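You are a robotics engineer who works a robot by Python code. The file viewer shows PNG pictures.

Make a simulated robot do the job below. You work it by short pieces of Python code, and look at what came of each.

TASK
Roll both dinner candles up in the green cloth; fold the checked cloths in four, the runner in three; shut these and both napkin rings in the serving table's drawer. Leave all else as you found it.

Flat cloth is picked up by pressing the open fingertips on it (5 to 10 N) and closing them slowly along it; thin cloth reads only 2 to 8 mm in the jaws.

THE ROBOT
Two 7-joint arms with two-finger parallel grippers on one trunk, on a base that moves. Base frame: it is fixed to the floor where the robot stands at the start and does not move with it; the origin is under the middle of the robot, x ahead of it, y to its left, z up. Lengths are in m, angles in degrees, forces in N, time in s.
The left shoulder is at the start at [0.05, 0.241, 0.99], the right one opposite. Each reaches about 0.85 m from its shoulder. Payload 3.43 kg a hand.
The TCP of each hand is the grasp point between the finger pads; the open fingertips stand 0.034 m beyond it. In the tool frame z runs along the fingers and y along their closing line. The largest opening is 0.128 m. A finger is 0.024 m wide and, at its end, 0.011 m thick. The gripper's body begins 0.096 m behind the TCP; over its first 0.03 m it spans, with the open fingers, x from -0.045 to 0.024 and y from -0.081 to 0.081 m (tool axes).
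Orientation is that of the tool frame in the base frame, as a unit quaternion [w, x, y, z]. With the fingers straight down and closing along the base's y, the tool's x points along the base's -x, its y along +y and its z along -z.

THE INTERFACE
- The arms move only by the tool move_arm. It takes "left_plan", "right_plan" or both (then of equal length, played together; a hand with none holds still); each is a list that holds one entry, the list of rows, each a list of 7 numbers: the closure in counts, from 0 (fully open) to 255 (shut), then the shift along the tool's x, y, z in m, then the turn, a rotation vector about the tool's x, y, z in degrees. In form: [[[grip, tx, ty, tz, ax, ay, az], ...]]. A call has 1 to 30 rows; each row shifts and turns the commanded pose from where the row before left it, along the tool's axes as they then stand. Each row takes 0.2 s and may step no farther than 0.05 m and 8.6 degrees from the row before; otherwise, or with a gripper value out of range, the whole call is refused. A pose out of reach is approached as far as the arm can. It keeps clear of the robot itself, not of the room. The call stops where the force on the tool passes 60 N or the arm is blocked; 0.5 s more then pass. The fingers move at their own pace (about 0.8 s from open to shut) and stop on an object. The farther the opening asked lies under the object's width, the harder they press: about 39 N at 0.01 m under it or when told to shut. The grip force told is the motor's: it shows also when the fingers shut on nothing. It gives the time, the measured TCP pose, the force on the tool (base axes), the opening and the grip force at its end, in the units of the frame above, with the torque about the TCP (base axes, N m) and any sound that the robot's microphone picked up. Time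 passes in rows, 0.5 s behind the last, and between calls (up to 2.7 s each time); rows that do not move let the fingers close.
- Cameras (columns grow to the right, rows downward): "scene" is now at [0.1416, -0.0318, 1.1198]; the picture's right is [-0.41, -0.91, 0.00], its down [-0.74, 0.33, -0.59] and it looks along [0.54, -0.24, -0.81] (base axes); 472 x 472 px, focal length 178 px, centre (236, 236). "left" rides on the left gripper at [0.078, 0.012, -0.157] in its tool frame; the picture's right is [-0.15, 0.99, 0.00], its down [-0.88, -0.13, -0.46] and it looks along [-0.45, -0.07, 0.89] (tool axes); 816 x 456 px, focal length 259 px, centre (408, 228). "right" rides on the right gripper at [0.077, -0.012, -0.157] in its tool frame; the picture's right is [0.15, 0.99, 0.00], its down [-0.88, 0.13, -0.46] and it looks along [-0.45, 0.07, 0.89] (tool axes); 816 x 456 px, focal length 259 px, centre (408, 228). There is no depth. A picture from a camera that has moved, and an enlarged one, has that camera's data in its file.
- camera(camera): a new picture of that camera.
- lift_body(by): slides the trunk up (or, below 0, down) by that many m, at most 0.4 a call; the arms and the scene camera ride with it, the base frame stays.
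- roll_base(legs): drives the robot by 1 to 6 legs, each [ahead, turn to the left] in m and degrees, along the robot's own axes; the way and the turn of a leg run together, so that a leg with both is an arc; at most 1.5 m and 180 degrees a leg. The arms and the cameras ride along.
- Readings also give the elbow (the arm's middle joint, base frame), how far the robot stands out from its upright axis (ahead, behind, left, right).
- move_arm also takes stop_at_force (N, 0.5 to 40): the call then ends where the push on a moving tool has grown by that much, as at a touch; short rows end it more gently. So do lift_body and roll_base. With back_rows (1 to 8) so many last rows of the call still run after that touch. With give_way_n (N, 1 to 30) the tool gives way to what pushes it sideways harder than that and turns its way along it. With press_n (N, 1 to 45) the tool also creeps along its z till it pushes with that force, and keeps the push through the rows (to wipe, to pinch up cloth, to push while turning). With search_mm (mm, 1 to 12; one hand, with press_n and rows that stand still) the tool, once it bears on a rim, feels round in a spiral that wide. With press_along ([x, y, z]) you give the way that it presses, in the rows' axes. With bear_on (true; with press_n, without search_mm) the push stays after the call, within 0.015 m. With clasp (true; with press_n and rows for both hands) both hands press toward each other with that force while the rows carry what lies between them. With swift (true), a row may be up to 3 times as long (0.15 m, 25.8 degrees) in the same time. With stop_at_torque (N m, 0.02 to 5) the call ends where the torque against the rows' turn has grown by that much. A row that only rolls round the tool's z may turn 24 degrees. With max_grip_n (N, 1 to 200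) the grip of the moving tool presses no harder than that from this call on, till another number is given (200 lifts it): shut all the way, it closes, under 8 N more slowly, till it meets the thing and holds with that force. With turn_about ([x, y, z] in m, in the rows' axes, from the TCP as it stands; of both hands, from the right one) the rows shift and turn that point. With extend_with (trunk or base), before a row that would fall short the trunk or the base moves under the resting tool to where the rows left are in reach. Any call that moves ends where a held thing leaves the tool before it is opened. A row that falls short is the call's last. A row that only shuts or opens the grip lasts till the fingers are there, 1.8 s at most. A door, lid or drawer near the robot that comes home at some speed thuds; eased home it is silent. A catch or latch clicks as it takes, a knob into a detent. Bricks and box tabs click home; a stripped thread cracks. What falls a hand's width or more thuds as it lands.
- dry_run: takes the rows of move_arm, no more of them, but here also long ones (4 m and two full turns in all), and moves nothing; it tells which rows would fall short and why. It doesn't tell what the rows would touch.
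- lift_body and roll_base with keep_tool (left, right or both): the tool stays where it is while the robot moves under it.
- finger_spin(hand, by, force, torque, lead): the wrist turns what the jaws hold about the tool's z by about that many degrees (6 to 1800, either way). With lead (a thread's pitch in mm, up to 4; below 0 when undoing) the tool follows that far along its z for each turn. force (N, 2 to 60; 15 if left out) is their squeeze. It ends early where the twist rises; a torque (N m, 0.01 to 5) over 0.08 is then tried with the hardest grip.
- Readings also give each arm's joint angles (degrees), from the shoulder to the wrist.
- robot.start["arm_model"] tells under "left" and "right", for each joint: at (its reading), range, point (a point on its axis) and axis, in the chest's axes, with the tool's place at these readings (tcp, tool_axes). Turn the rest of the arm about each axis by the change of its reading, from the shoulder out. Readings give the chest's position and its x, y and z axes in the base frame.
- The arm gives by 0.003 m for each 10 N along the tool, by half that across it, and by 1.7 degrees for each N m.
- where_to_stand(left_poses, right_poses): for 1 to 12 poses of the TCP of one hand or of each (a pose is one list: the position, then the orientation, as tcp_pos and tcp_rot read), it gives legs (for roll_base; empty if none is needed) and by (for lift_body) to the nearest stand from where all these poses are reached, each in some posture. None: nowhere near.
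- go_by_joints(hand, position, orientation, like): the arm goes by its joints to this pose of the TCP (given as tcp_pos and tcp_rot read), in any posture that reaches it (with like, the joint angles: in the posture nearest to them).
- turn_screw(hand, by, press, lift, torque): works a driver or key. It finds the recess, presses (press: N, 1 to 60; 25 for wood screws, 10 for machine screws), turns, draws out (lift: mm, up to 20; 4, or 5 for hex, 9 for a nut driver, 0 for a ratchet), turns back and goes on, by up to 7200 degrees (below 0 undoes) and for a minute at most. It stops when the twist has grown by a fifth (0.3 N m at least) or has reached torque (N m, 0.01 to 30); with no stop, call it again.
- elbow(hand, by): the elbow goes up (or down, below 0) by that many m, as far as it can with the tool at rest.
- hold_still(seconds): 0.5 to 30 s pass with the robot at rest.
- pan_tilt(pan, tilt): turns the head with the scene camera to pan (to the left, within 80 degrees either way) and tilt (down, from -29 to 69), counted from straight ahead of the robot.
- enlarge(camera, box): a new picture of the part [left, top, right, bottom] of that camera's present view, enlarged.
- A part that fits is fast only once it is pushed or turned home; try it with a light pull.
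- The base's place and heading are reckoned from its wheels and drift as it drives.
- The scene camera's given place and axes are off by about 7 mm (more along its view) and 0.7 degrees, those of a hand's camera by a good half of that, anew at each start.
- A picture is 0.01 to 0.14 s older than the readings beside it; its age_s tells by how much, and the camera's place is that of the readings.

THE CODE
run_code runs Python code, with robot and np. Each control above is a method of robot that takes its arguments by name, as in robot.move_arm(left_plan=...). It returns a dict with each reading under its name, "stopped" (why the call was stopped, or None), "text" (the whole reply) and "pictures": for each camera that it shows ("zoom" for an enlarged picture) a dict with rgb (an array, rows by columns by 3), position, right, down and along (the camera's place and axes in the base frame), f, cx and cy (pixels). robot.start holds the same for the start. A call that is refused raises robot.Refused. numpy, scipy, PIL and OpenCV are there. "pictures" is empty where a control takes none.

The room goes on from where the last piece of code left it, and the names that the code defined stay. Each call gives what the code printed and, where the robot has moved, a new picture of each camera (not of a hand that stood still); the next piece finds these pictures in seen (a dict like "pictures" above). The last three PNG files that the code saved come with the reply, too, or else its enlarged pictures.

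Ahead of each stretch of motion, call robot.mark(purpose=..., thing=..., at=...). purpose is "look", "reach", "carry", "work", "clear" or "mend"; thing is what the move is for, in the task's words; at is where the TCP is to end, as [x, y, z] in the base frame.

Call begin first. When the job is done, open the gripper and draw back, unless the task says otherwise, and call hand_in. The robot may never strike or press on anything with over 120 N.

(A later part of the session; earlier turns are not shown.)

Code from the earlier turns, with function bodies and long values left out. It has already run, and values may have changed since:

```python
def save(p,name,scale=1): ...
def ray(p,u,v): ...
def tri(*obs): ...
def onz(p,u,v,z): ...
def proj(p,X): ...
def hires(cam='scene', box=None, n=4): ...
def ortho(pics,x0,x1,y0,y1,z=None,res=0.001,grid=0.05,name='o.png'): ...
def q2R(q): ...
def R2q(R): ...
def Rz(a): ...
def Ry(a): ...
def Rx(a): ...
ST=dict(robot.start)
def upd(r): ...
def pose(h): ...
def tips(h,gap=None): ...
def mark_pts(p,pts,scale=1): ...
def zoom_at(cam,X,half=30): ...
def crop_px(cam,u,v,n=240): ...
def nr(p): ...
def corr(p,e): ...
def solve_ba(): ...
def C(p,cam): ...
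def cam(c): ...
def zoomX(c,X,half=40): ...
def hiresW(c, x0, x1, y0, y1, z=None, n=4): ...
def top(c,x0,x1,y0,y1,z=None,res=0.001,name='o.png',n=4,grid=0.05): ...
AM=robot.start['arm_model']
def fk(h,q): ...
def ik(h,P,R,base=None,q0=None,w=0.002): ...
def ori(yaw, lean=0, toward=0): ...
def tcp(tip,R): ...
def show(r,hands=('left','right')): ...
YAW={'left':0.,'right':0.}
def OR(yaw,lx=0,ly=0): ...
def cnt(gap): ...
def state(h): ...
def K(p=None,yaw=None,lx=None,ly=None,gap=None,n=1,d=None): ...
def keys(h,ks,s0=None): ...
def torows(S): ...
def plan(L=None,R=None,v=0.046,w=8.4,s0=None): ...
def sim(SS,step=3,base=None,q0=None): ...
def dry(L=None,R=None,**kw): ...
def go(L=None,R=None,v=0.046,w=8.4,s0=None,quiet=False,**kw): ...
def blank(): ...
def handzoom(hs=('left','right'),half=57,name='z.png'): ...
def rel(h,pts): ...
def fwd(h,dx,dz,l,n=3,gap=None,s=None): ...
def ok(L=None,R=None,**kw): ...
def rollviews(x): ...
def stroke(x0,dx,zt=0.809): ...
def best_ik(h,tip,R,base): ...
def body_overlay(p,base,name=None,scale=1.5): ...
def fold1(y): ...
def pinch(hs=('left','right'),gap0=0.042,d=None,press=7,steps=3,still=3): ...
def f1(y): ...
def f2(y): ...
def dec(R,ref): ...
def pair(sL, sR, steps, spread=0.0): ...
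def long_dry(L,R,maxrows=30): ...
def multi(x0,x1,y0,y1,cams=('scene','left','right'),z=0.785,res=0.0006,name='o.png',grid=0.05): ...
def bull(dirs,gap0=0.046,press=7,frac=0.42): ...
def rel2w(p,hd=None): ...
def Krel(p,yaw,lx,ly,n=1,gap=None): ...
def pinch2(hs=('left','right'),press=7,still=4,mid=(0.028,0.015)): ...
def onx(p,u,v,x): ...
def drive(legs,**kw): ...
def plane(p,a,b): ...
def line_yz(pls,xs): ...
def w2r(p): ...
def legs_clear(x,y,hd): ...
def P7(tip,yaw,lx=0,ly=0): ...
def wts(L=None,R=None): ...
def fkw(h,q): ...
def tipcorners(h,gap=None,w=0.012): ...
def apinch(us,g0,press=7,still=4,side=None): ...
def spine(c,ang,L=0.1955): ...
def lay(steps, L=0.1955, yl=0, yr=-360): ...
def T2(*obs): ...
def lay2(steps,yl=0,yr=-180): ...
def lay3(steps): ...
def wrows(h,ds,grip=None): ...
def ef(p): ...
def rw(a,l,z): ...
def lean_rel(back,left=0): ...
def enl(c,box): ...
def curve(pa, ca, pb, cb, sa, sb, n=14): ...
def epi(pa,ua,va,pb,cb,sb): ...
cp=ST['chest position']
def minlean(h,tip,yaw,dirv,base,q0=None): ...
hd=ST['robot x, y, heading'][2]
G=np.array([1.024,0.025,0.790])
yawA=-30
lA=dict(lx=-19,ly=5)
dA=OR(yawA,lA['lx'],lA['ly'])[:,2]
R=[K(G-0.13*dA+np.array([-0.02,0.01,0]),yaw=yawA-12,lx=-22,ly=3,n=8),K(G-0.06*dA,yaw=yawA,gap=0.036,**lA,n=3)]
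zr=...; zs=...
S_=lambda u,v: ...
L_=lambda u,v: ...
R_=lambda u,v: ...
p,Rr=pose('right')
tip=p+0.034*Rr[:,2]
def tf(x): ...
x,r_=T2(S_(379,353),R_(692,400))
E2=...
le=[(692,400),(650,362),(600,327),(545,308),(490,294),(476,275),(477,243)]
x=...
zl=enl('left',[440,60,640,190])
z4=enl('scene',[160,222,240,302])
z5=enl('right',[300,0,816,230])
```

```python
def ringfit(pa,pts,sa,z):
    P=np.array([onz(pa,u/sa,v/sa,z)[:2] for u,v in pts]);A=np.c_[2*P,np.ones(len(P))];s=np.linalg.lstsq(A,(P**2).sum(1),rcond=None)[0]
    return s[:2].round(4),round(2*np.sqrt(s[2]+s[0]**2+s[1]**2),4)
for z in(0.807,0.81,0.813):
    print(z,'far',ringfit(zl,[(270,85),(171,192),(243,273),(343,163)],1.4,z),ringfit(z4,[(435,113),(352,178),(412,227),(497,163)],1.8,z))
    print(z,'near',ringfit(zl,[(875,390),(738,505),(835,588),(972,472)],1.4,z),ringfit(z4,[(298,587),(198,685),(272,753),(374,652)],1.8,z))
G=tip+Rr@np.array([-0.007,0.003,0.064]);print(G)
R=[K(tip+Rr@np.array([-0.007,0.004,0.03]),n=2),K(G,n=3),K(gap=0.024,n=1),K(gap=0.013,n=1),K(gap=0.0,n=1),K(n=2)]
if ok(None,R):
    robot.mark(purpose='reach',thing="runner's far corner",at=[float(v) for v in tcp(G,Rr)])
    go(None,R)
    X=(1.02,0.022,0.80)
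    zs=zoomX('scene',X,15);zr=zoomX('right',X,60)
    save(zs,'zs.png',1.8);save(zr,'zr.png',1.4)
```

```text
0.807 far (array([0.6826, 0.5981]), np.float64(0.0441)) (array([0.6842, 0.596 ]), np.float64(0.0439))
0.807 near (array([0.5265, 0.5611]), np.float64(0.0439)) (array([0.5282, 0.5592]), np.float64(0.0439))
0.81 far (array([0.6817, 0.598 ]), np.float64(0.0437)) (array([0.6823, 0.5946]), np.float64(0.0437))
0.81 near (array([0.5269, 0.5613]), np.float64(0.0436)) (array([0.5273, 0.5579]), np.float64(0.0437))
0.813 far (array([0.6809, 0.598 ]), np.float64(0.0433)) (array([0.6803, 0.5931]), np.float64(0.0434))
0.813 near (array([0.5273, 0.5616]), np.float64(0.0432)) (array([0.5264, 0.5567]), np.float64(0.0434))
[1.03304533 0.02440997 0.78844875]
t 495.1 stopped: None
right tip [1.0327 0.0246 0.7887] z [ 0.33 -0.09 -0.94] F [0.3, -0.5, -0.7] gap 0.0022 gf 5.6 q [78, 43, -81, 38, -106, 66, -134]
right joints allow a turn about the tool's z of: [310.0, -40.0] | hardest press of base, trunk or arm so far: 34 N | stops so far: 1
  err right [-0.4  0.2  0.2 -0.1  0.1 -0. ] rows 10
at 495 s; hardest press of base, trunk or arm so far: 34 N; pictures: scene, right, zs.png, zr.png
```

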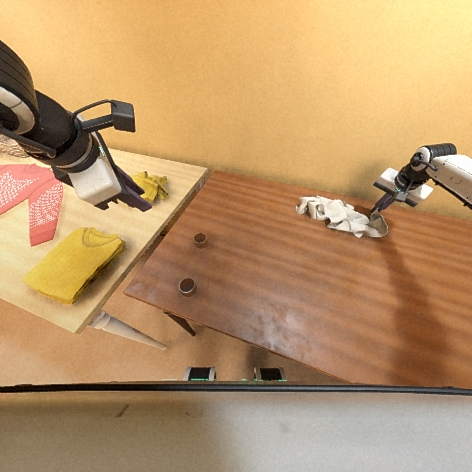

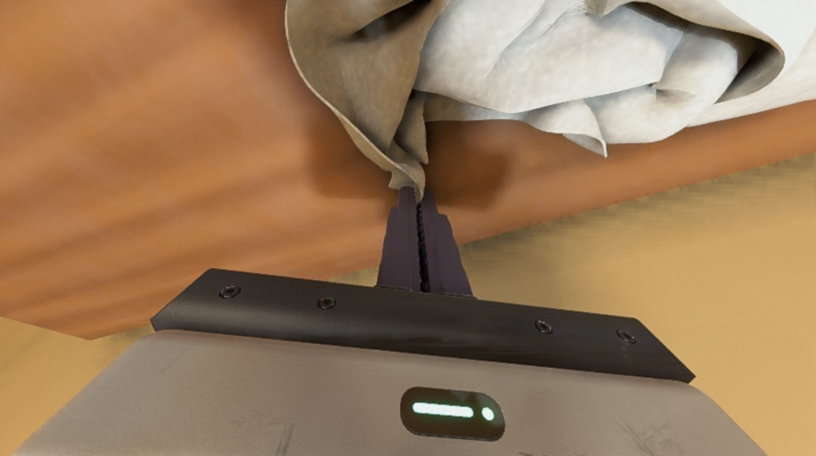

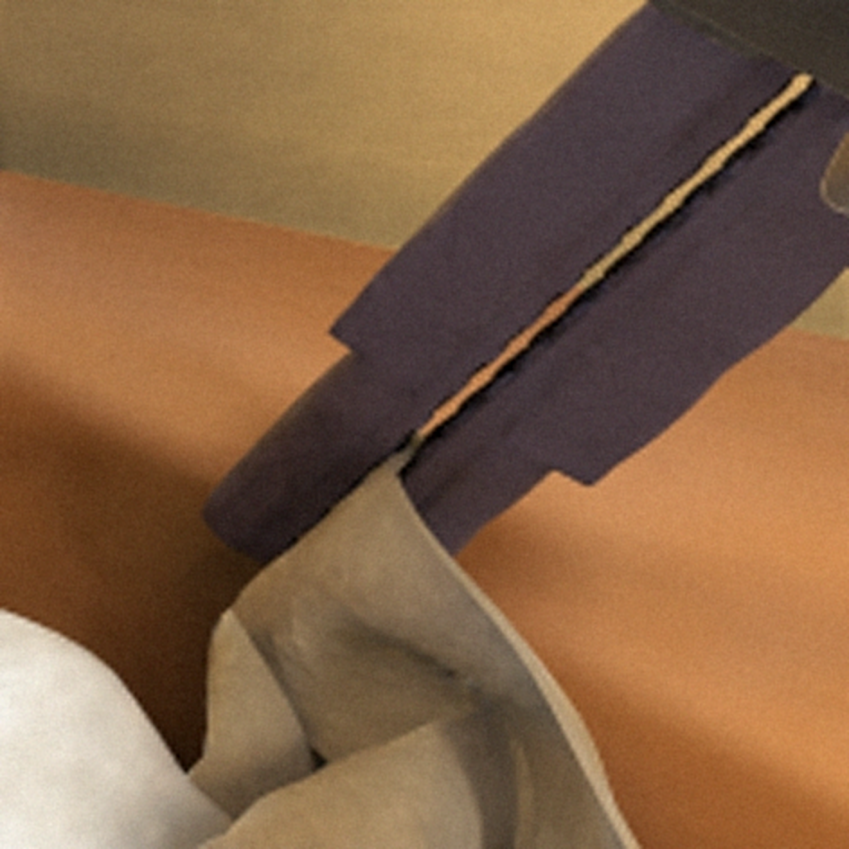

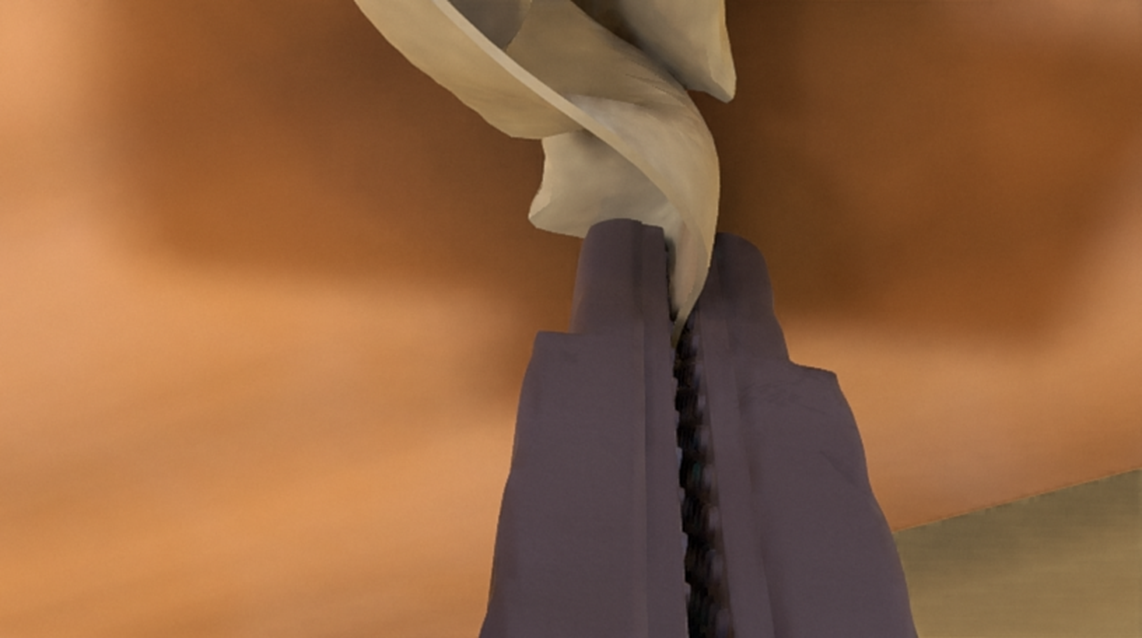

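```python
RINGS=[(0.527,0.560),(0.682,0.597)]
R=[K((1.015,0.0,0.82),yaw=-40,lx=-22,ly=3,n=3),K((0.90,-0.10,0.845),yaw=-88,lx=-36,ly=-4,n=8)]
Rf=OR(-88,-36,-4);print(ik('right',tcp((0.90,-0.10,0.845),Rf),Rf,(cp[0],cp[1],-20,1.128)))
if ok(None,R):
    robot.mark(purpose='work',thing='runner',at=[0.88,-0.10,0.87])
    go(None,R)
    print(ST['right_finger_gap'],ST['right_grip_force'])
    if ST['right_finger_gap']>0.0005:
        y0=YAW['right']
        r=robot.roll_base(legs=[[0,-38]],keep_tool='right');h0=hd;upd(r);hd=ST['robot x, y, heading'][2];YAW['left']+=hd-h0
        show(r);print(ST['robot x, y, heading'],state('left').round(3),state('right').round(3))
    X=(0.90,0.07,0.79)
    zs=zoomX('scene',X,45);zr=cam('right')
    save(zs,'zs.png',2.6);save(zr,'zr.png',1.4)
```

```text
(array([  77.,   23.,  -73.,   47., -105.,   54.,  -90.]), 0.0, array([ 0.44, -0.11,  1.07]))
t 497.8 stopped: None
right tip [ 0.8997 -0.1002  0.8451] z [ 0.59  0.07 -0.81] F [-0.3, 0.3, 2.1] gap 0.0022 gf 6.1 q [63, 95, -78, 94, -98, 40, -70]
right joints allow a turn about the tool's z of: [240.0, -100.0] | hardest press of base, trunk or arm so far: 34 N | stops so far: 1
  err right [-0.3 -0.2  0.1 -0.1  0.1 -0.1] rows 11
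0.0022 6.1
t 504.3 stopped: None
left tip [0.7601 0.3637 0.989 ] z [ 0.44 -0.17 -0.88] F [0.5, -0.5, 0.7] gap 0.0303 gf 0.1 q [110, 57, -91, 126, -98, 86, 9]
right tip [ 0.8944 -0.1095  0.845 ] z [ 0.59  0.05 -0.81] F [-1.5, -0.3, -0.4] gap 0.0022 gf 5.8 q [78, 24, -76, 48, -102, 53, -89]
hardest press of base, trunk or arm so far: 34 N | stops so far: 1
[0.2415, 0.3278, -20.6] [  0.76    0.364   0.989  99.028 -26.146   9.84  195.   ] [ 8.9400e-01 -1.0900e-01  8.4500e-01 -8.8806e+01 -3.5982e+01 -3.2590e+00
  2.5500e+02]
at 504 s; hardest press of base, trunk or arm so far: 34 N; pictures: scene, right, left, zs.png, zr.png
```

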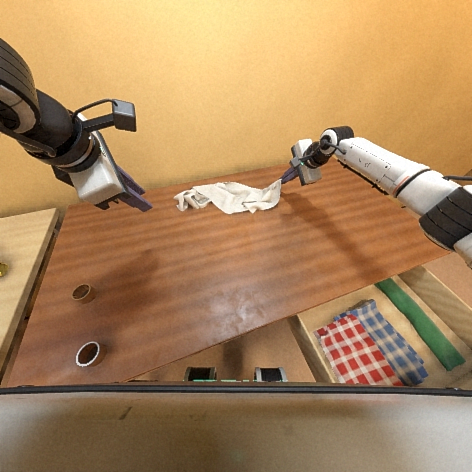

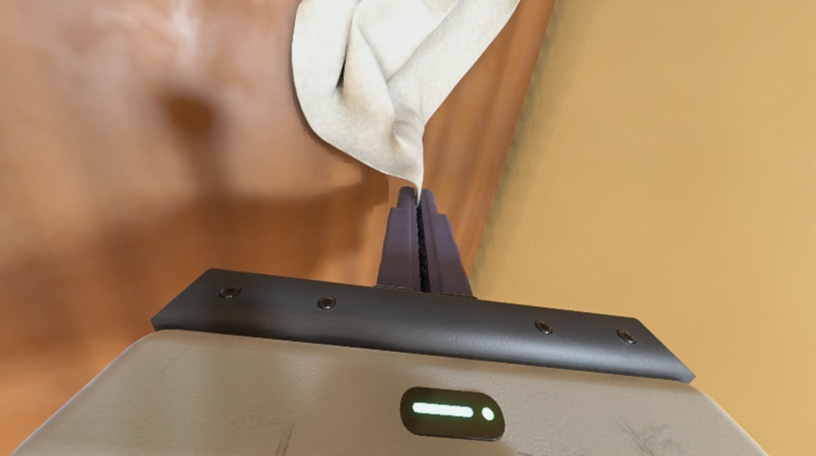

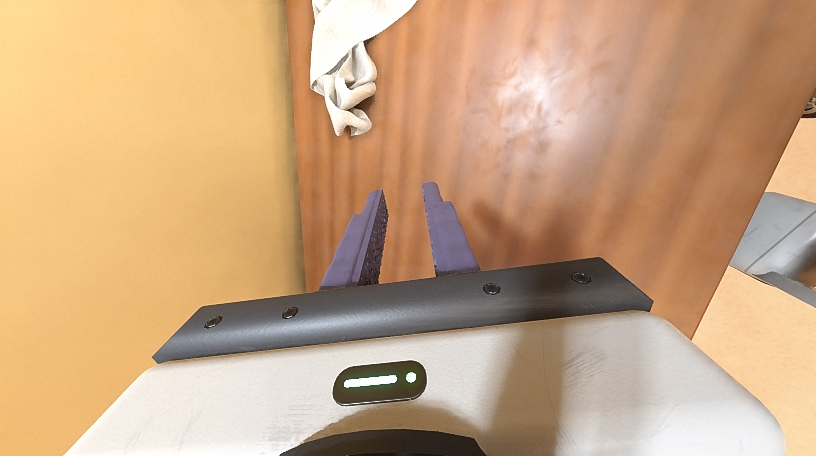

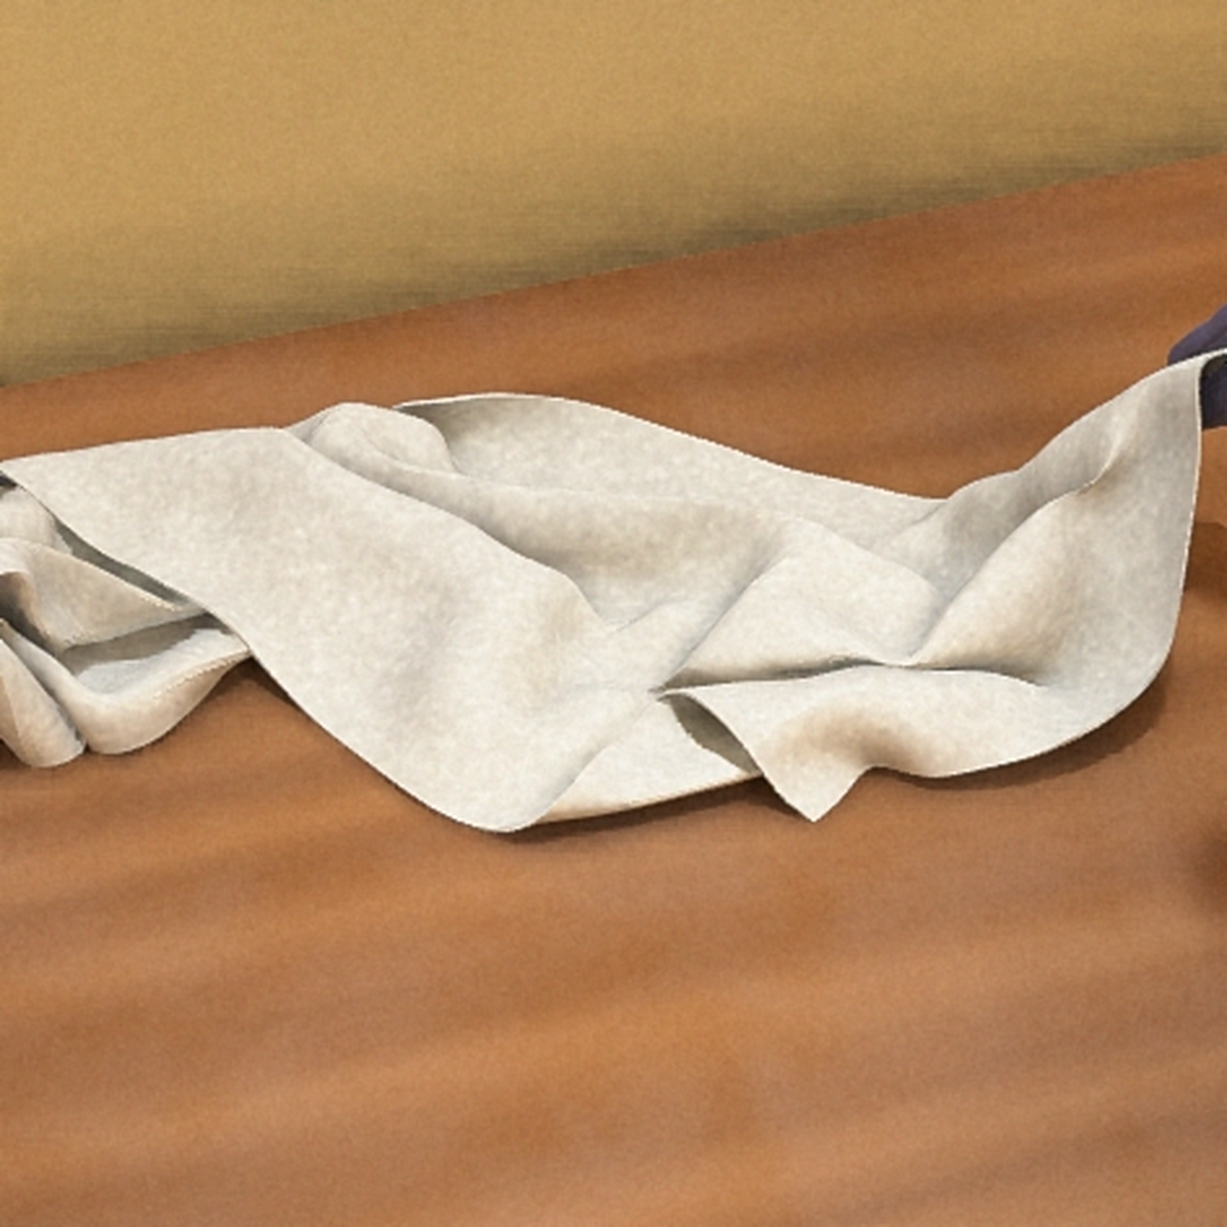

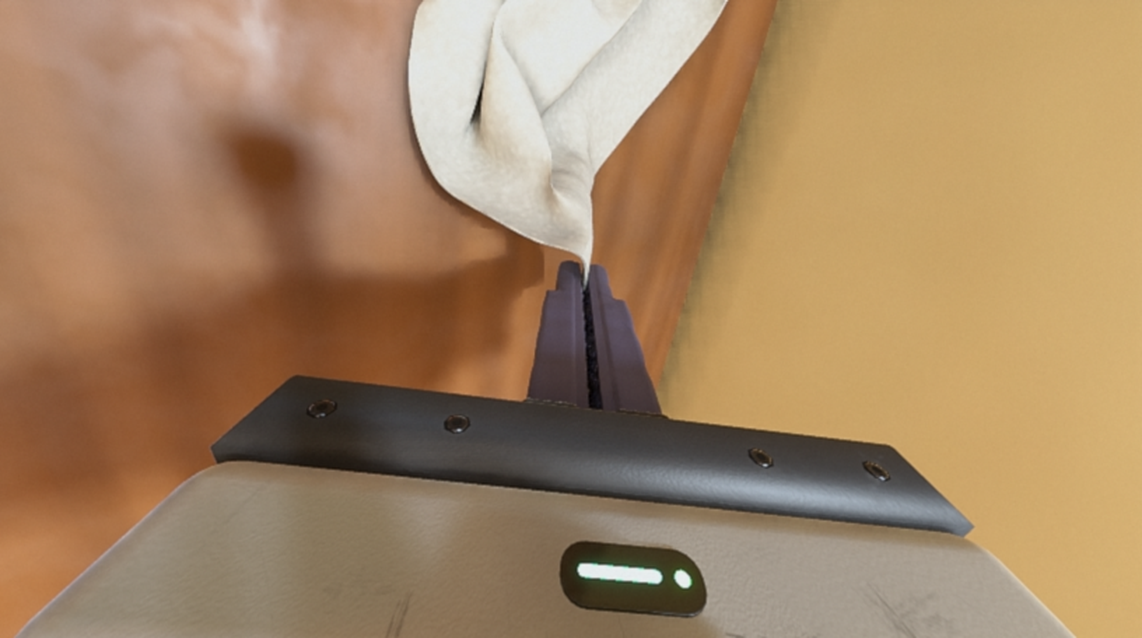

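```python
S_=lambda u,v:(zs,u/2.6,v/2.6)
B=onz(*S_(815,822),0.780);print(B,[onz(*S_(u,v),z).round(4) for u,v,z in((840,797,0.781),(865,768,0.784),(790,802,0.781),(760,772,0.784))])
zs0=zs
yB=150;lB=dict(lx=-18,ly=10)
GB=B+np.array([0.022,0.004,0.001])
dB=OR(yB,lB['lx'],lB['ly'])[:,2]
L=[K(GB-0.14*dB+np.array([-0.01,0.03,0]),yaw=yB-12,n=7,lx=-21,ly=11),K(GB-0.06*dB,yaw=yB,gap=0.03,n=3,**lB)]
if ok(L+[K(GB,n=3)]):
    robot.mark(purpose='reach',thing="runner's near corner",at=[float(v) for v in tcp(GB,OR(yB,lB['lx'],lB['ly']))])
    go(L)
    X=B+[0.02,0,0.005]
    zs=zoomX('scene',X,15);zl=zoomX('left',X,70)
    save(zs,'zs.png',1.8);save(zl,'zl.png',1.4)
    multi(0.84,0.96,0.0,0.15,cams=('scene','left'),z=0.781,res=0.00025,grid=0.02)
S_=lambda u,v:(zs,u/1.8,v/1.8)
```

```text
[0.82466028 0.04062215 0.78      ] [array([0.8306, 0.0304, 0.781 ]), array([0.8362, 0.0204, 0.784 ]), array([0.8335, 0.0446, 0.781 ]), array([0.8449, 0.0492, 0.784 ])]
t 506.9 stopped: None
left tip [0.8281 0.0552 0.837 ] z [ 0.31 -0.17 -0.94] F [-0.7, 0.8, -0.3] gap 0.0303 gf 0.0 q [87, -5, -93, 49, -105, 72, 47]
left joints allow a turn about the tool's z of: [220.0, -130.0] | hardest press of base, trunk or arm so far: 34 N | stops so far: 1
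  err left [-0.1  0.3 -0.2  0.1  0.1  0. ] rows 11
at 507 s; hardest press of base, trunk or arm so far: 34 N; pictures: scene, left, zs.png, zl.png, o.png
```

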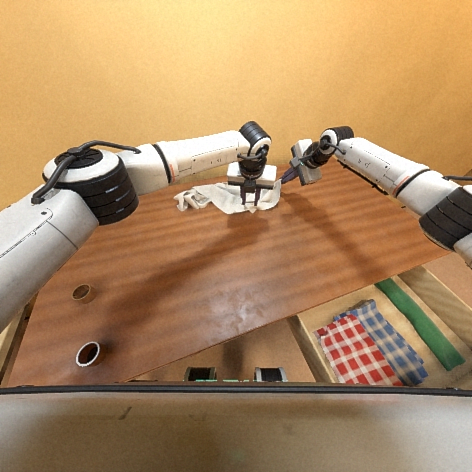

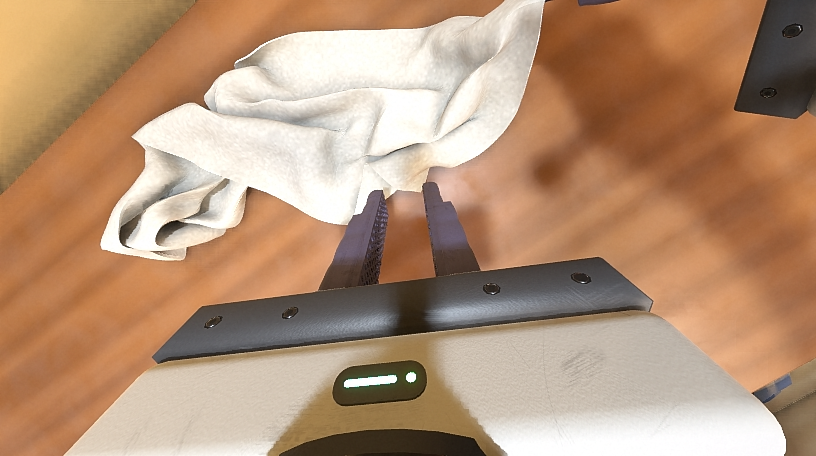

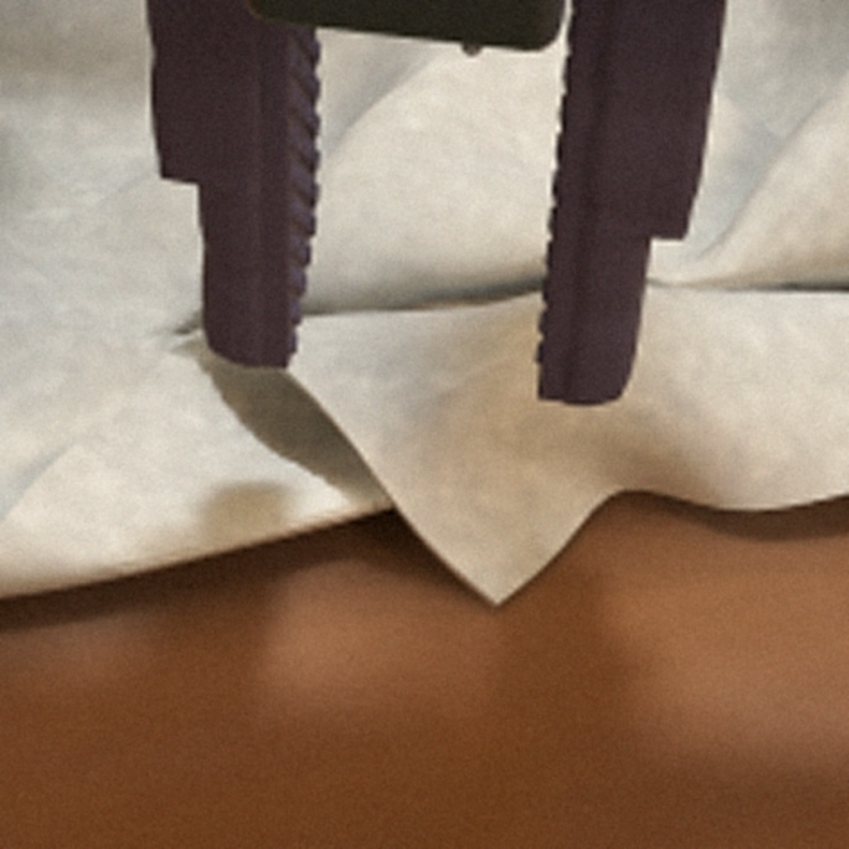

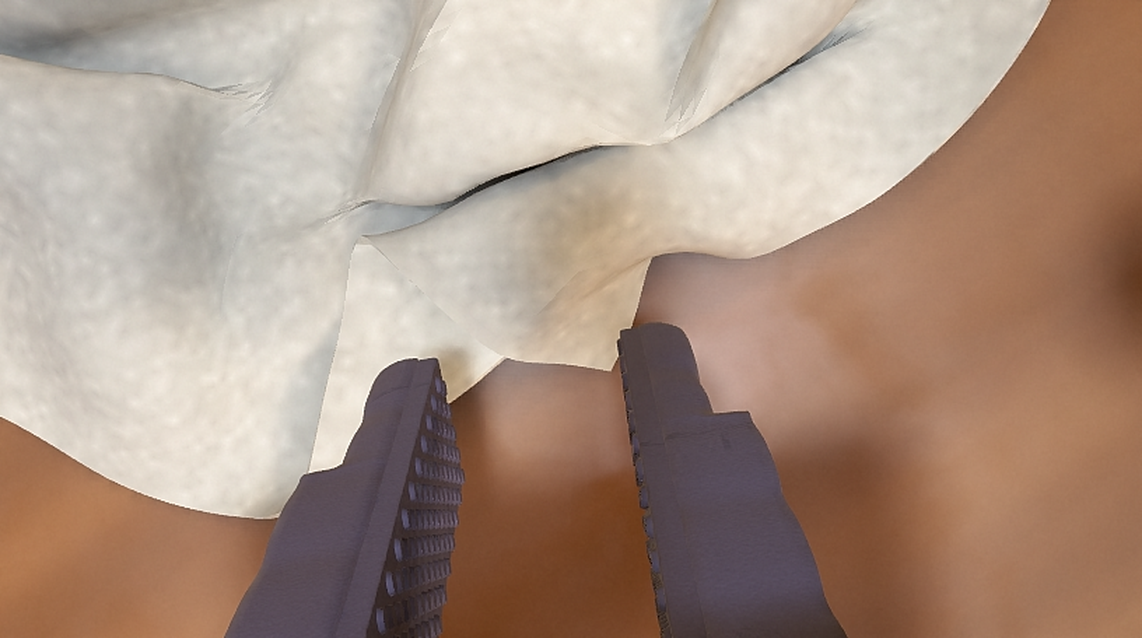

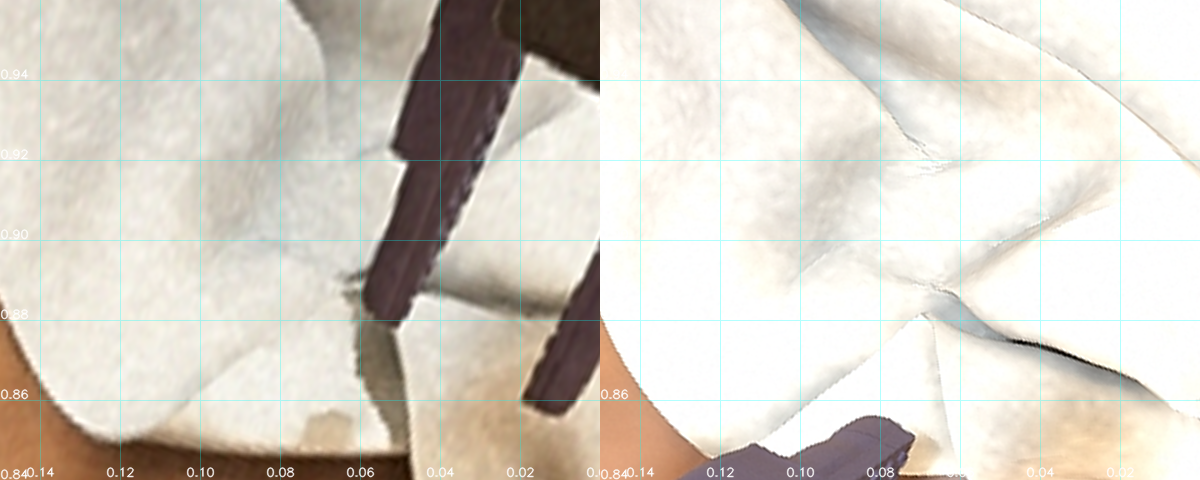

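```python
L_=lambda u,v:(zl,u/1.4,v/1.4)
print('B',T2(S_(497,605),L_(612,372)),onz(*S_(497,605),0.781),onz(*L_(612,372),0.781))
se=[(612,372),(630,318),(652,258),(700,253),(750,258),(800,238),(880,198),(950,138)]
for u,v in((560,548),(620,490),(680,498),(750,510),(840,498)): print('short',epi(zs,u/1.8,v/1.8,zl,se,1.4))
le=[(612,372),(560,365),(510,358),(470,335),(420,290),(385,255),(358,238)]
for u,v in((450,567),(400,510),(350,437),(292,375)): print('long',epi(zs,u/1.8,v/1.8,zl,le,1.4))
print('under fold',onz(*S_(393,510),0.782),onz(*L_(505,358),0.785),onz(*L_(450,402),0.785))
multi(0.79,0.90,-0.02,0.10,cams=('scene','left'),z=0.783,res=0.0002,grid=0.02)
```

```text
B ([0.8246, 0.0422, 0.7808], 0.0004) [0.82424146 0.04185744 0.781     ] [0.82481543 0.04256658 0.781     ]
short (np.float64(5.528006912118557e-05), array([0.8357, 0.0271, 0.7764]), array([637., 290.]))
short (np.float64(6.0156043361298e-05), array([0.8372, 0.018 , 0.7831]), array([668., 255.]))
short (np.float64(0.00013835826658240247), array([0.8322, 0.0112, 0.7839]), array([707., 253.]))
short (np.float64(6.362761401965284e-06), array([0.8252, 0.0042, 0.7855]), array([754., 258.]))
short (np.float64(0.00014264170585156428), array([ 0.822 , -0.0076,  0.7868]), array([809., 234.]))
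long (np.float64(1.774383064585889e-05), array([0.8292, 0.047 , 0.7853]), array([583., 368.]))
long (np.float64(2.8702881186409347e-05), array([0.8347, 0.0525, 0.7927]), array([546., 363.]))
long (np.float64(4.8211887351714686e-05), array([0.8405, 0.0579, 0.8025]), array([504., 356.]))
long (np.float64(3.576100641040531e-06), array([0.8523, 0.0616, 0.8047]), array([452., 321.]))
under fold [0.84522616 0.04841402 0.782     ] [0.84145529 0.05903794 0.785     ] [0.84142489 0.07445997 0.785     ]
at 507 s; hardest press of base, trunk or arm so far: 34 N; pictures: o.png
```

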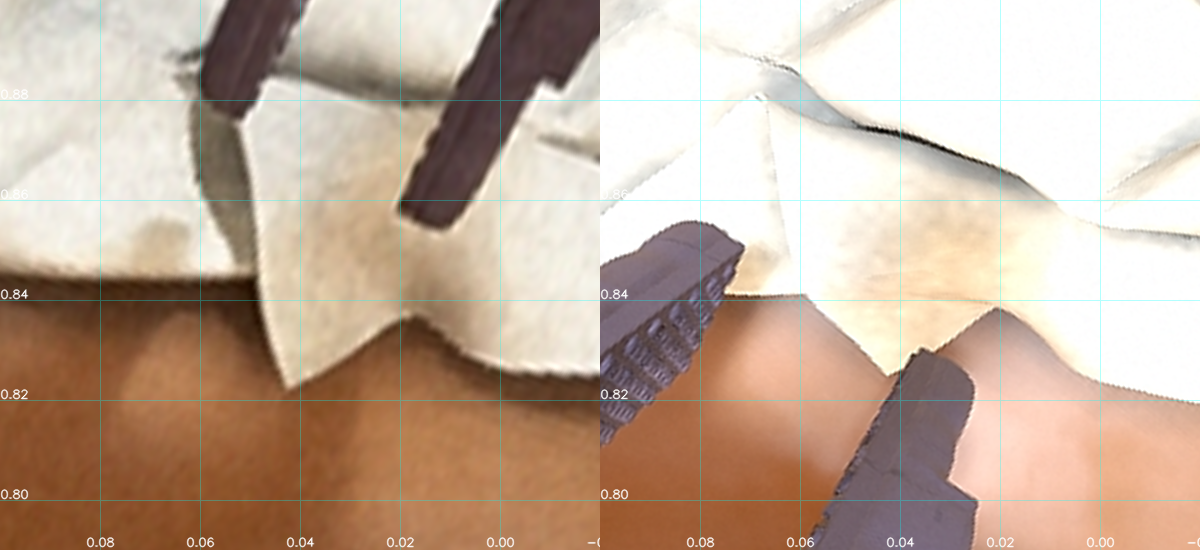

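```python
B=np.array([0.8246,0.0422,0]);sv=np.array([0.49,-0.87,0]);sv/=np.linalg.norm(sv);lv=np.array([-sv[1],sv[0],0])
def lean(a_s,a_l): v=-a_s*sv-a_l*lv;return dict(lx=float(v[0]),ly=float(v[1]))
yB=119.4;gB=0.028
def tip_for(corner,ln,gap=gB,yaw=yB):
    R=OR(yaw,ln['lx'],ln['ly']);ax=R[:,0]*np.sign(R[:,0]@-sv);ay=R[:,1]*np.sign(R[:,1]@-lv)
    return np.array(corner)-0.012*ax-(gap/2+0.011)*ay
l1=lean(17,13);l2=lean(15,1)
c1=B+0.004*sv+0.003*lv+[0,0,0.7805]
t1=tip_for(c1,l1);c2=c1-0.043*lv;t2=tip_for(c2,l2)
print(t1,t2)
L=[K(t1+[0,0,0.022],yaw=yB,gap=gB,n=4,**l1),K(t1+[0,0,0.0025],n=3)]
L2=[K(n=3),K(d=-0.032*lv,n=4),K(t2+[0,0,0.0025],n=3,**l2)]
if ok(L+L2):
    go(L)
    robot.mark(purpose='work',thing="runner's near corner",at=[float(v) for v in tcp(t2,OR(yB,l2['lx'],l2['ly']))])
    go(L2,press_n=5)
    X=t2
    zs=zoomX('scene',X,17);zl=zoomX('left',X,80)
    save(zs,'zs.png',1.8);save(zl,'zl.png',1.4)
    print(tipcorners('left').round(4))
```

```text
[0.85528175 0.04267651 0.78951872] [0.81912634 0.0212937  0.78403581]
DRY [5 3 3 4 3] left hand would fall short: row 17, 18 (row 17: the arm would meet the robot's body; short by 0.001 m and 3.0 degrees; no clear posture reaches the last pose from here; it does with the base 0.1 m ahead and 0.0 to the left; it does with the tool turned by [-13.0, -7.0, 0.0] degrees about the base axes; with extend_with the robot looks for a place from which the rows are in reach)
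at 507 s; hardest press of base, trunk or arm so far: 34 N; pictures: scene
```

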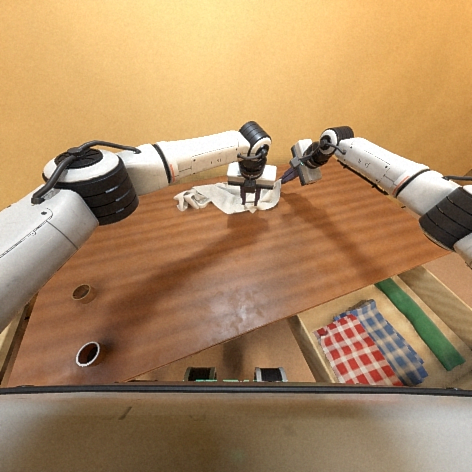

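```python
R=[K(lx=-35,ly=-12,n=4),K(ly=-16,n=3)]
Rall=R+[K(n=3),K(n=4),K(n=3)]
if ok(L+L2,Rall):
    go(L,R,max_grip_n=200)
    robot.mark(purpose='work',thing="runner's near corner",at=[float(v) for v in tcp(t2,OR(yB,l2['lx'],l2['ly']))])
    go(L2,press_n=5)
    X=t2
    zs=zoomX('scene',X,17);zl=zoomX('left',X,80)
    save(zs,'zs.png',1.8);save(zl,'zl.png',1.4)
    print(tipcorners('left').round(4))
```

```text
DRY [5 3 3 4 3] left hand would fall short: row 17, 18 (row 17: the arm would meet the robot's body; short by 0.001 m and 3.0 degrees; no clear posture reaches the last pose from here; it does with the base 0.1 m ahead and 0.0 to the left; it does with the tool turned by [-13.0, -7.0, 0.0] degrees about the base axes; with extend_with the robot looks for a place from which the rows are in reach)
at 507 s; hardest press of base, trunk or arm so far: 34 N; pictures: scene
```

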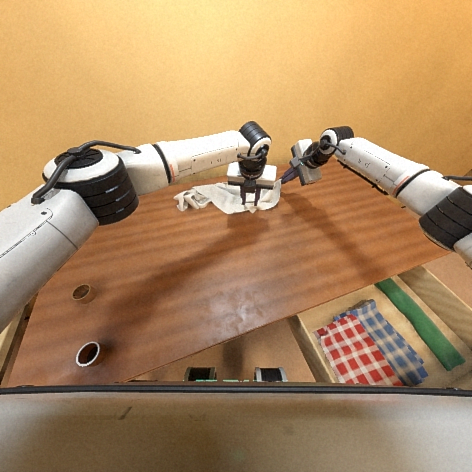

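```python
for a_s in(15,20,24,28):
    l2=lean(a_s,1);t2=tip_for(c2,l2);Rf=OR(yB,l2['lx'],l2['ly'])
    print(a_s,ik('left',tcp(t2,Rf),Rf))
    L2=[K(n=3),K(d=-0.032*lv,n=4),K(t2+[0,0,0.0025],n=3,**l2)]
    print(ok(L+L2))
print(ST['left_joint angles'])
```

```text
15 (array([ 81., -21., -89.,  13., -95.,  67.,  -6.]), 0.35, array([0.59, 0.31, 1.08]))
DRY [5 3 3 4 3] left hand would fall short: row 17, 18 (row 17: the arm would meet the robot's body; short by 0.001 m and 3.0 degrees; no clear posture reaches the last pose from here; it does with the base 0.1 m ahead and 0.0 to the left; it does with the tool turned by [-13.0, -7.0, 0.0] degrees about the base axes; with extend_with the robot looks for a place from which the rows are in reach)
False
20 (array([  80.,  -10.,  -90.,   34., -100.,   63.,    5.]), 0.0, array([0.63, 0.36, 1.08]))
True
24 (array([  80.,   -4.,  -92.,   45., -102.,   59.,   12.]), 0.0, array([0.64, 0.39, 1.07]))
True
28 (array([  80.,    0.,  -93.,   53., -105.,   54.,   17.]), 0.0, array([0.65, 0.41, 1.07]))
True
[87.1, -4.9, -93.4, 48.6, -105.2, 71.5, 47.3]
at 507 s; hardest press of base, trunk or arm so far: 34 N; pictures: scene
```

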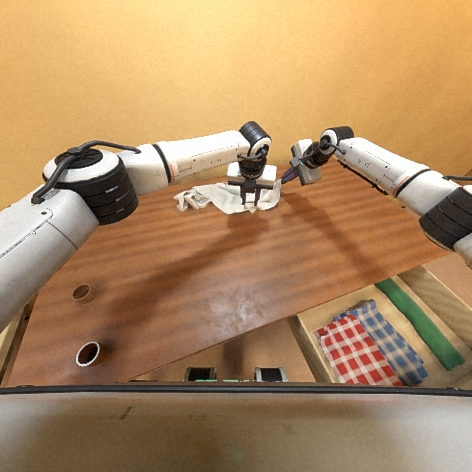

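```python
dv=np.array([-0.97,-0.24,0])
l1=lean(18,13);l2=lean(19,1)
t1=tip_for(c1,l1);c2=c1+0.043*dv;t2=tip_for(c2,l2)
L=[K(t1+[0,0,0.022],yaw=yB,gap=gB,n=4,**l1),K(t1+[0,0,0.0025],n=3)]
L2=[K(n=3),K(d=0.032*dv,n=4),K(t2+[0,0,0.0025],n=3,**l2)]
if ok(L+L2):
    go(L)
    robot.mark(purpose='work',thing="runner's near corner",at=[float(v) for v in tcp(t2,OR(yB,l2['lx'],l2['ly']))])
    go(L2,press_n=5)
    X=t2
    zs=zoomX('scene',X,17);zl=zoomX('left',X,80)
    save(zs,'zs.png',1.8);save(zl,'zl.png',1.4)
    print(tipcorners('left').round(4))
```

```text
t 508.9 stopped: None
left tip [0.8562 0.0426 0.7923] z [ 0.35 -0.16 -0.92] F [-0.3, 0.9, 1.0] gap 0.0274 gf 0.0 q [82, -14, -97, 29, -105, 64, 8]
left joints allow a turn about the tool's z of: [180.0, -160.0] | hardest press of base, trunk or arm so far: 34 N | stops so far: 1
  err left [ 1.  -0.2  0.1  0.1 -0.4 -0.1] rows 8
t 511.6 stopped: None
left tip [0.8183 0.0308 0.7853] z [ 0.18 -0.28 -0.94] F [0.7, 0.1, 6.9] gap 0.027 gf 0.1 q [81, -8, -91, 37, -99, 64, 6]
left joints allow a turn about the tool's z of: [170.0, -170.0] | hardest press of base, trunk or arm so far: 34 N | stops so far: 1
  err left [ 3.6 -1.5 -2.  -0.2 -0.2  0.2] rows 10
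[[0.8356 0.0275 0.7895]
 [0.8246 0.0473 0.7816]
 [0.8452 0.0329 0.7897]
 [0.8341 0.0527 0.7818]
 [0.8121 0.0142 0.789 ]
 [0.8011 0.034  0.7811]
 [0.8025 0.0088 0.7888]
 [0.7915 0.0286 0.7809]]
at 512 s; hardest press of base, trunk or arm so far: 34 N; pictures: scene, left, zs.png, zl.png
```

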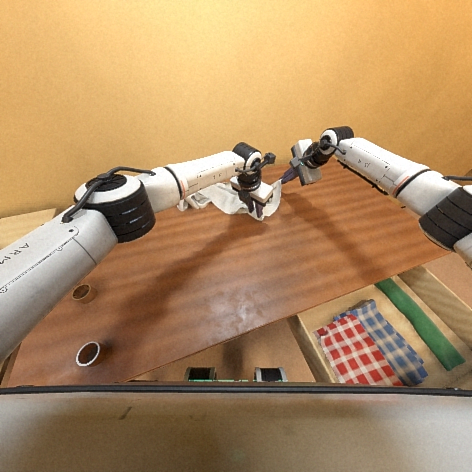

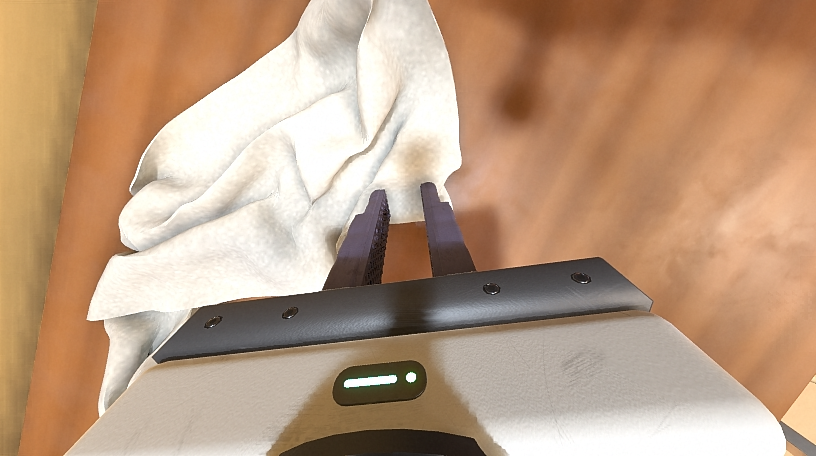

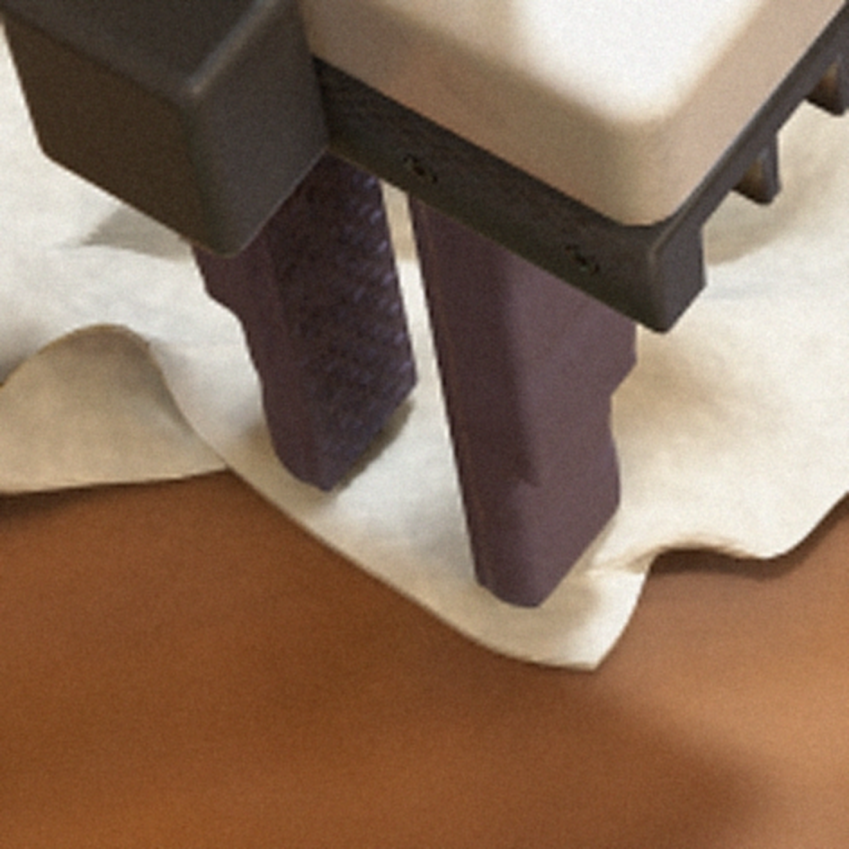

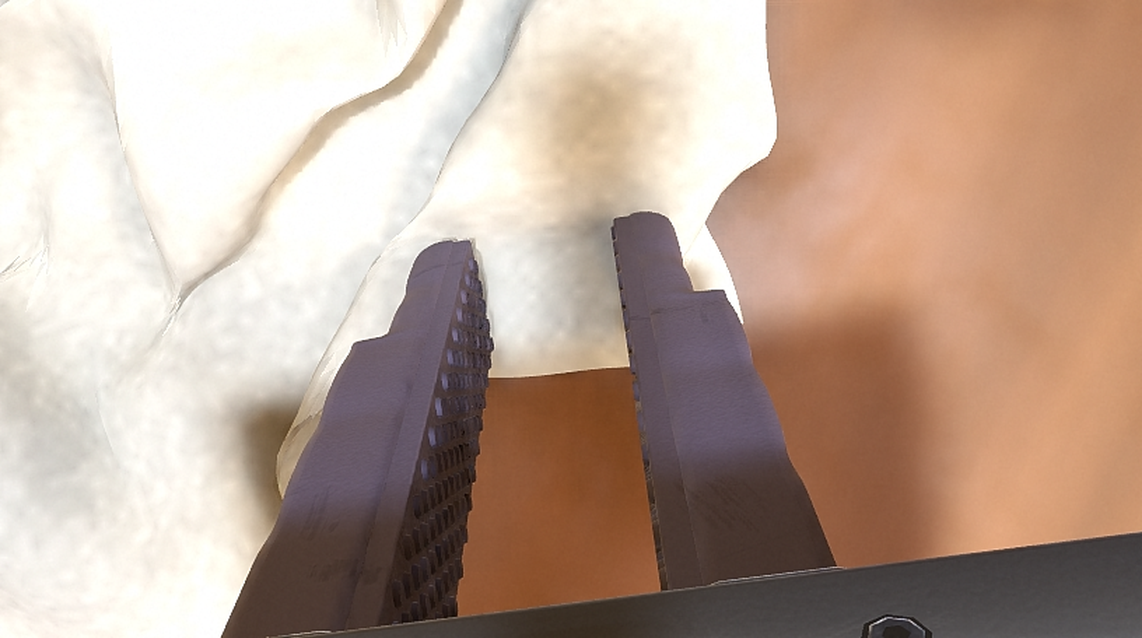

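```python
p,Rl=pose('left');tip=p+0.034*Rl[:,2]
def sl(x): x=np.array(x)-tip;return np.round([x@sv,x@lv],4)
for u,v in((595,668),(630,620),(650,565),(690,548),(520,655),(430,607),(330,540),(228,468)): print((u,v),sl(onz(*S_(u,v),0.7815)),sl(onz(*S_(u,v),0.785)))
for u,v in((745,325),(725,262),(706,222),(730,183),(775,150),(630,367),(490,378)): print('L',(u,v),sl(onz(*L_(u,v),0.7815)),sl(onz(*L_(u,v),0.785)))
print([sl(c) for c in tipcorners('left')])
```

```text
(595, 668) [-0.0156 -0.0392] [-0.0186 -0.0408]
(630, 620) [-0.0042 -0.0375] [-0.0072 -0.0391]
(650, 565) [ 0.0072 -0.0331] [ 0.0041 -0.0348]
(690, 548) [ 0.0142 -0.0357] [ 0.011  -0.0373]
(520, 655) [-0.0207 -0.0292] [-0.0237 -0.0309]
(430, 607) [-0.0215 -0.0132] [-0.0244 -0.0149]
(330, 540) [-0.0201  0.0068] [-0.023   0.0049]
(228, 468) [-0.018   0.0282] [-0.0209  0.0261]
L (745, 325) [-0.0156 -0.0377] [-0.0153 -0.0373]
L (725, 262) [-0.0025 -0.0352] [-0.0024 -0.0349]
L (706, 222) [ 0.0058 -0.0324] [ 0.0058 -0.0322]
L (730, 183) [ 0.0127 -0.038 ] [ 0.0126 -0.0377]
L (775, 150) [ 0.0177 -0.0474] [ 0.0175 -0.0469]
L (630, 367) [-0.0209 -0.0136] [-0.0205 -0.0137]
L (490, 378) [-0.0193  0.0153] [-0.0189  0.0147]
[array([0.0113, 0.0134]), array([-0.0114,  0.0135]), array([0.0113, 0.0244]), array([-0.0114,  0.0245]), array([ 0.0114, -0.0135]), array([-0.0113, -0.0134]), array([ 0.0114, -0.0245]), array([-0.0113, -0.0244])]
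at 512 s; hardest press of base, trunk or arm so far: 34 N; pictures: none, as the robot has not moved
```

```python
sh=-0.011*lv-0.003*sv
L=[K(d=np.array([0,0,0.006]),n=1),K(d=sh,n=2,**lean(18,0)),K(d=np.array([0,0,-0.0035]),n=1)]
if ok(L):
    robot.mark(purpose='reach',thing="runner's near corner",at=[float(v) for v in p+sh])
    go(L)
    pinch2(('left',),press=7,still=3,mid=(0.02,0.014))
    p,Rl=pose('left');X=p+0.034*Rl[:,2]
    zs=zoomX('scene',X,17);zl=zoomX('left',X,80)
    save(zs,'zs.png',1.8);save(zl,'zl.png',1.4)
```

```text
t 513.1 stopped: None
left tip [0.8054 0.0285 0.785 ] z [ 0.14 -0.27 -0.95] F [0.1, 0.3, 1.7] gap 0.0274 gf 0.2 q [81, -9, -90, 36, -98, 66, 6]
left joints allow a turn about the tool's z of: [170.0, -160.0] | hardest press of base, trunk or arm so far: 34 N | stops so far: 1
  err left [-1.9  0.5 -2.8 -0.2  0.6 -0. ] rows 4
t 519.6 stopped: None
left tip [0.8064 0.0269 0.7848] z [ 0.14 -0.27 -0.95] F [-0.1, 0.2, 7.0] gap 0.0059 gf 6.0 q [81, -10, -90, 35, -98, 65, 5]
left joints allow a turn about the tool's z of: [170.0, -170.0] | hardest press of base, trunk or arm so far: 34 N | stops so far: 1
  err left [ 1.  -1.5 -0.2  0.4 -0.2  0. ] rows 7
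at 520 s; hardest press of base, trunk or arm so far: 34 N; pictures: scene, left, zs.png, zl.png
```

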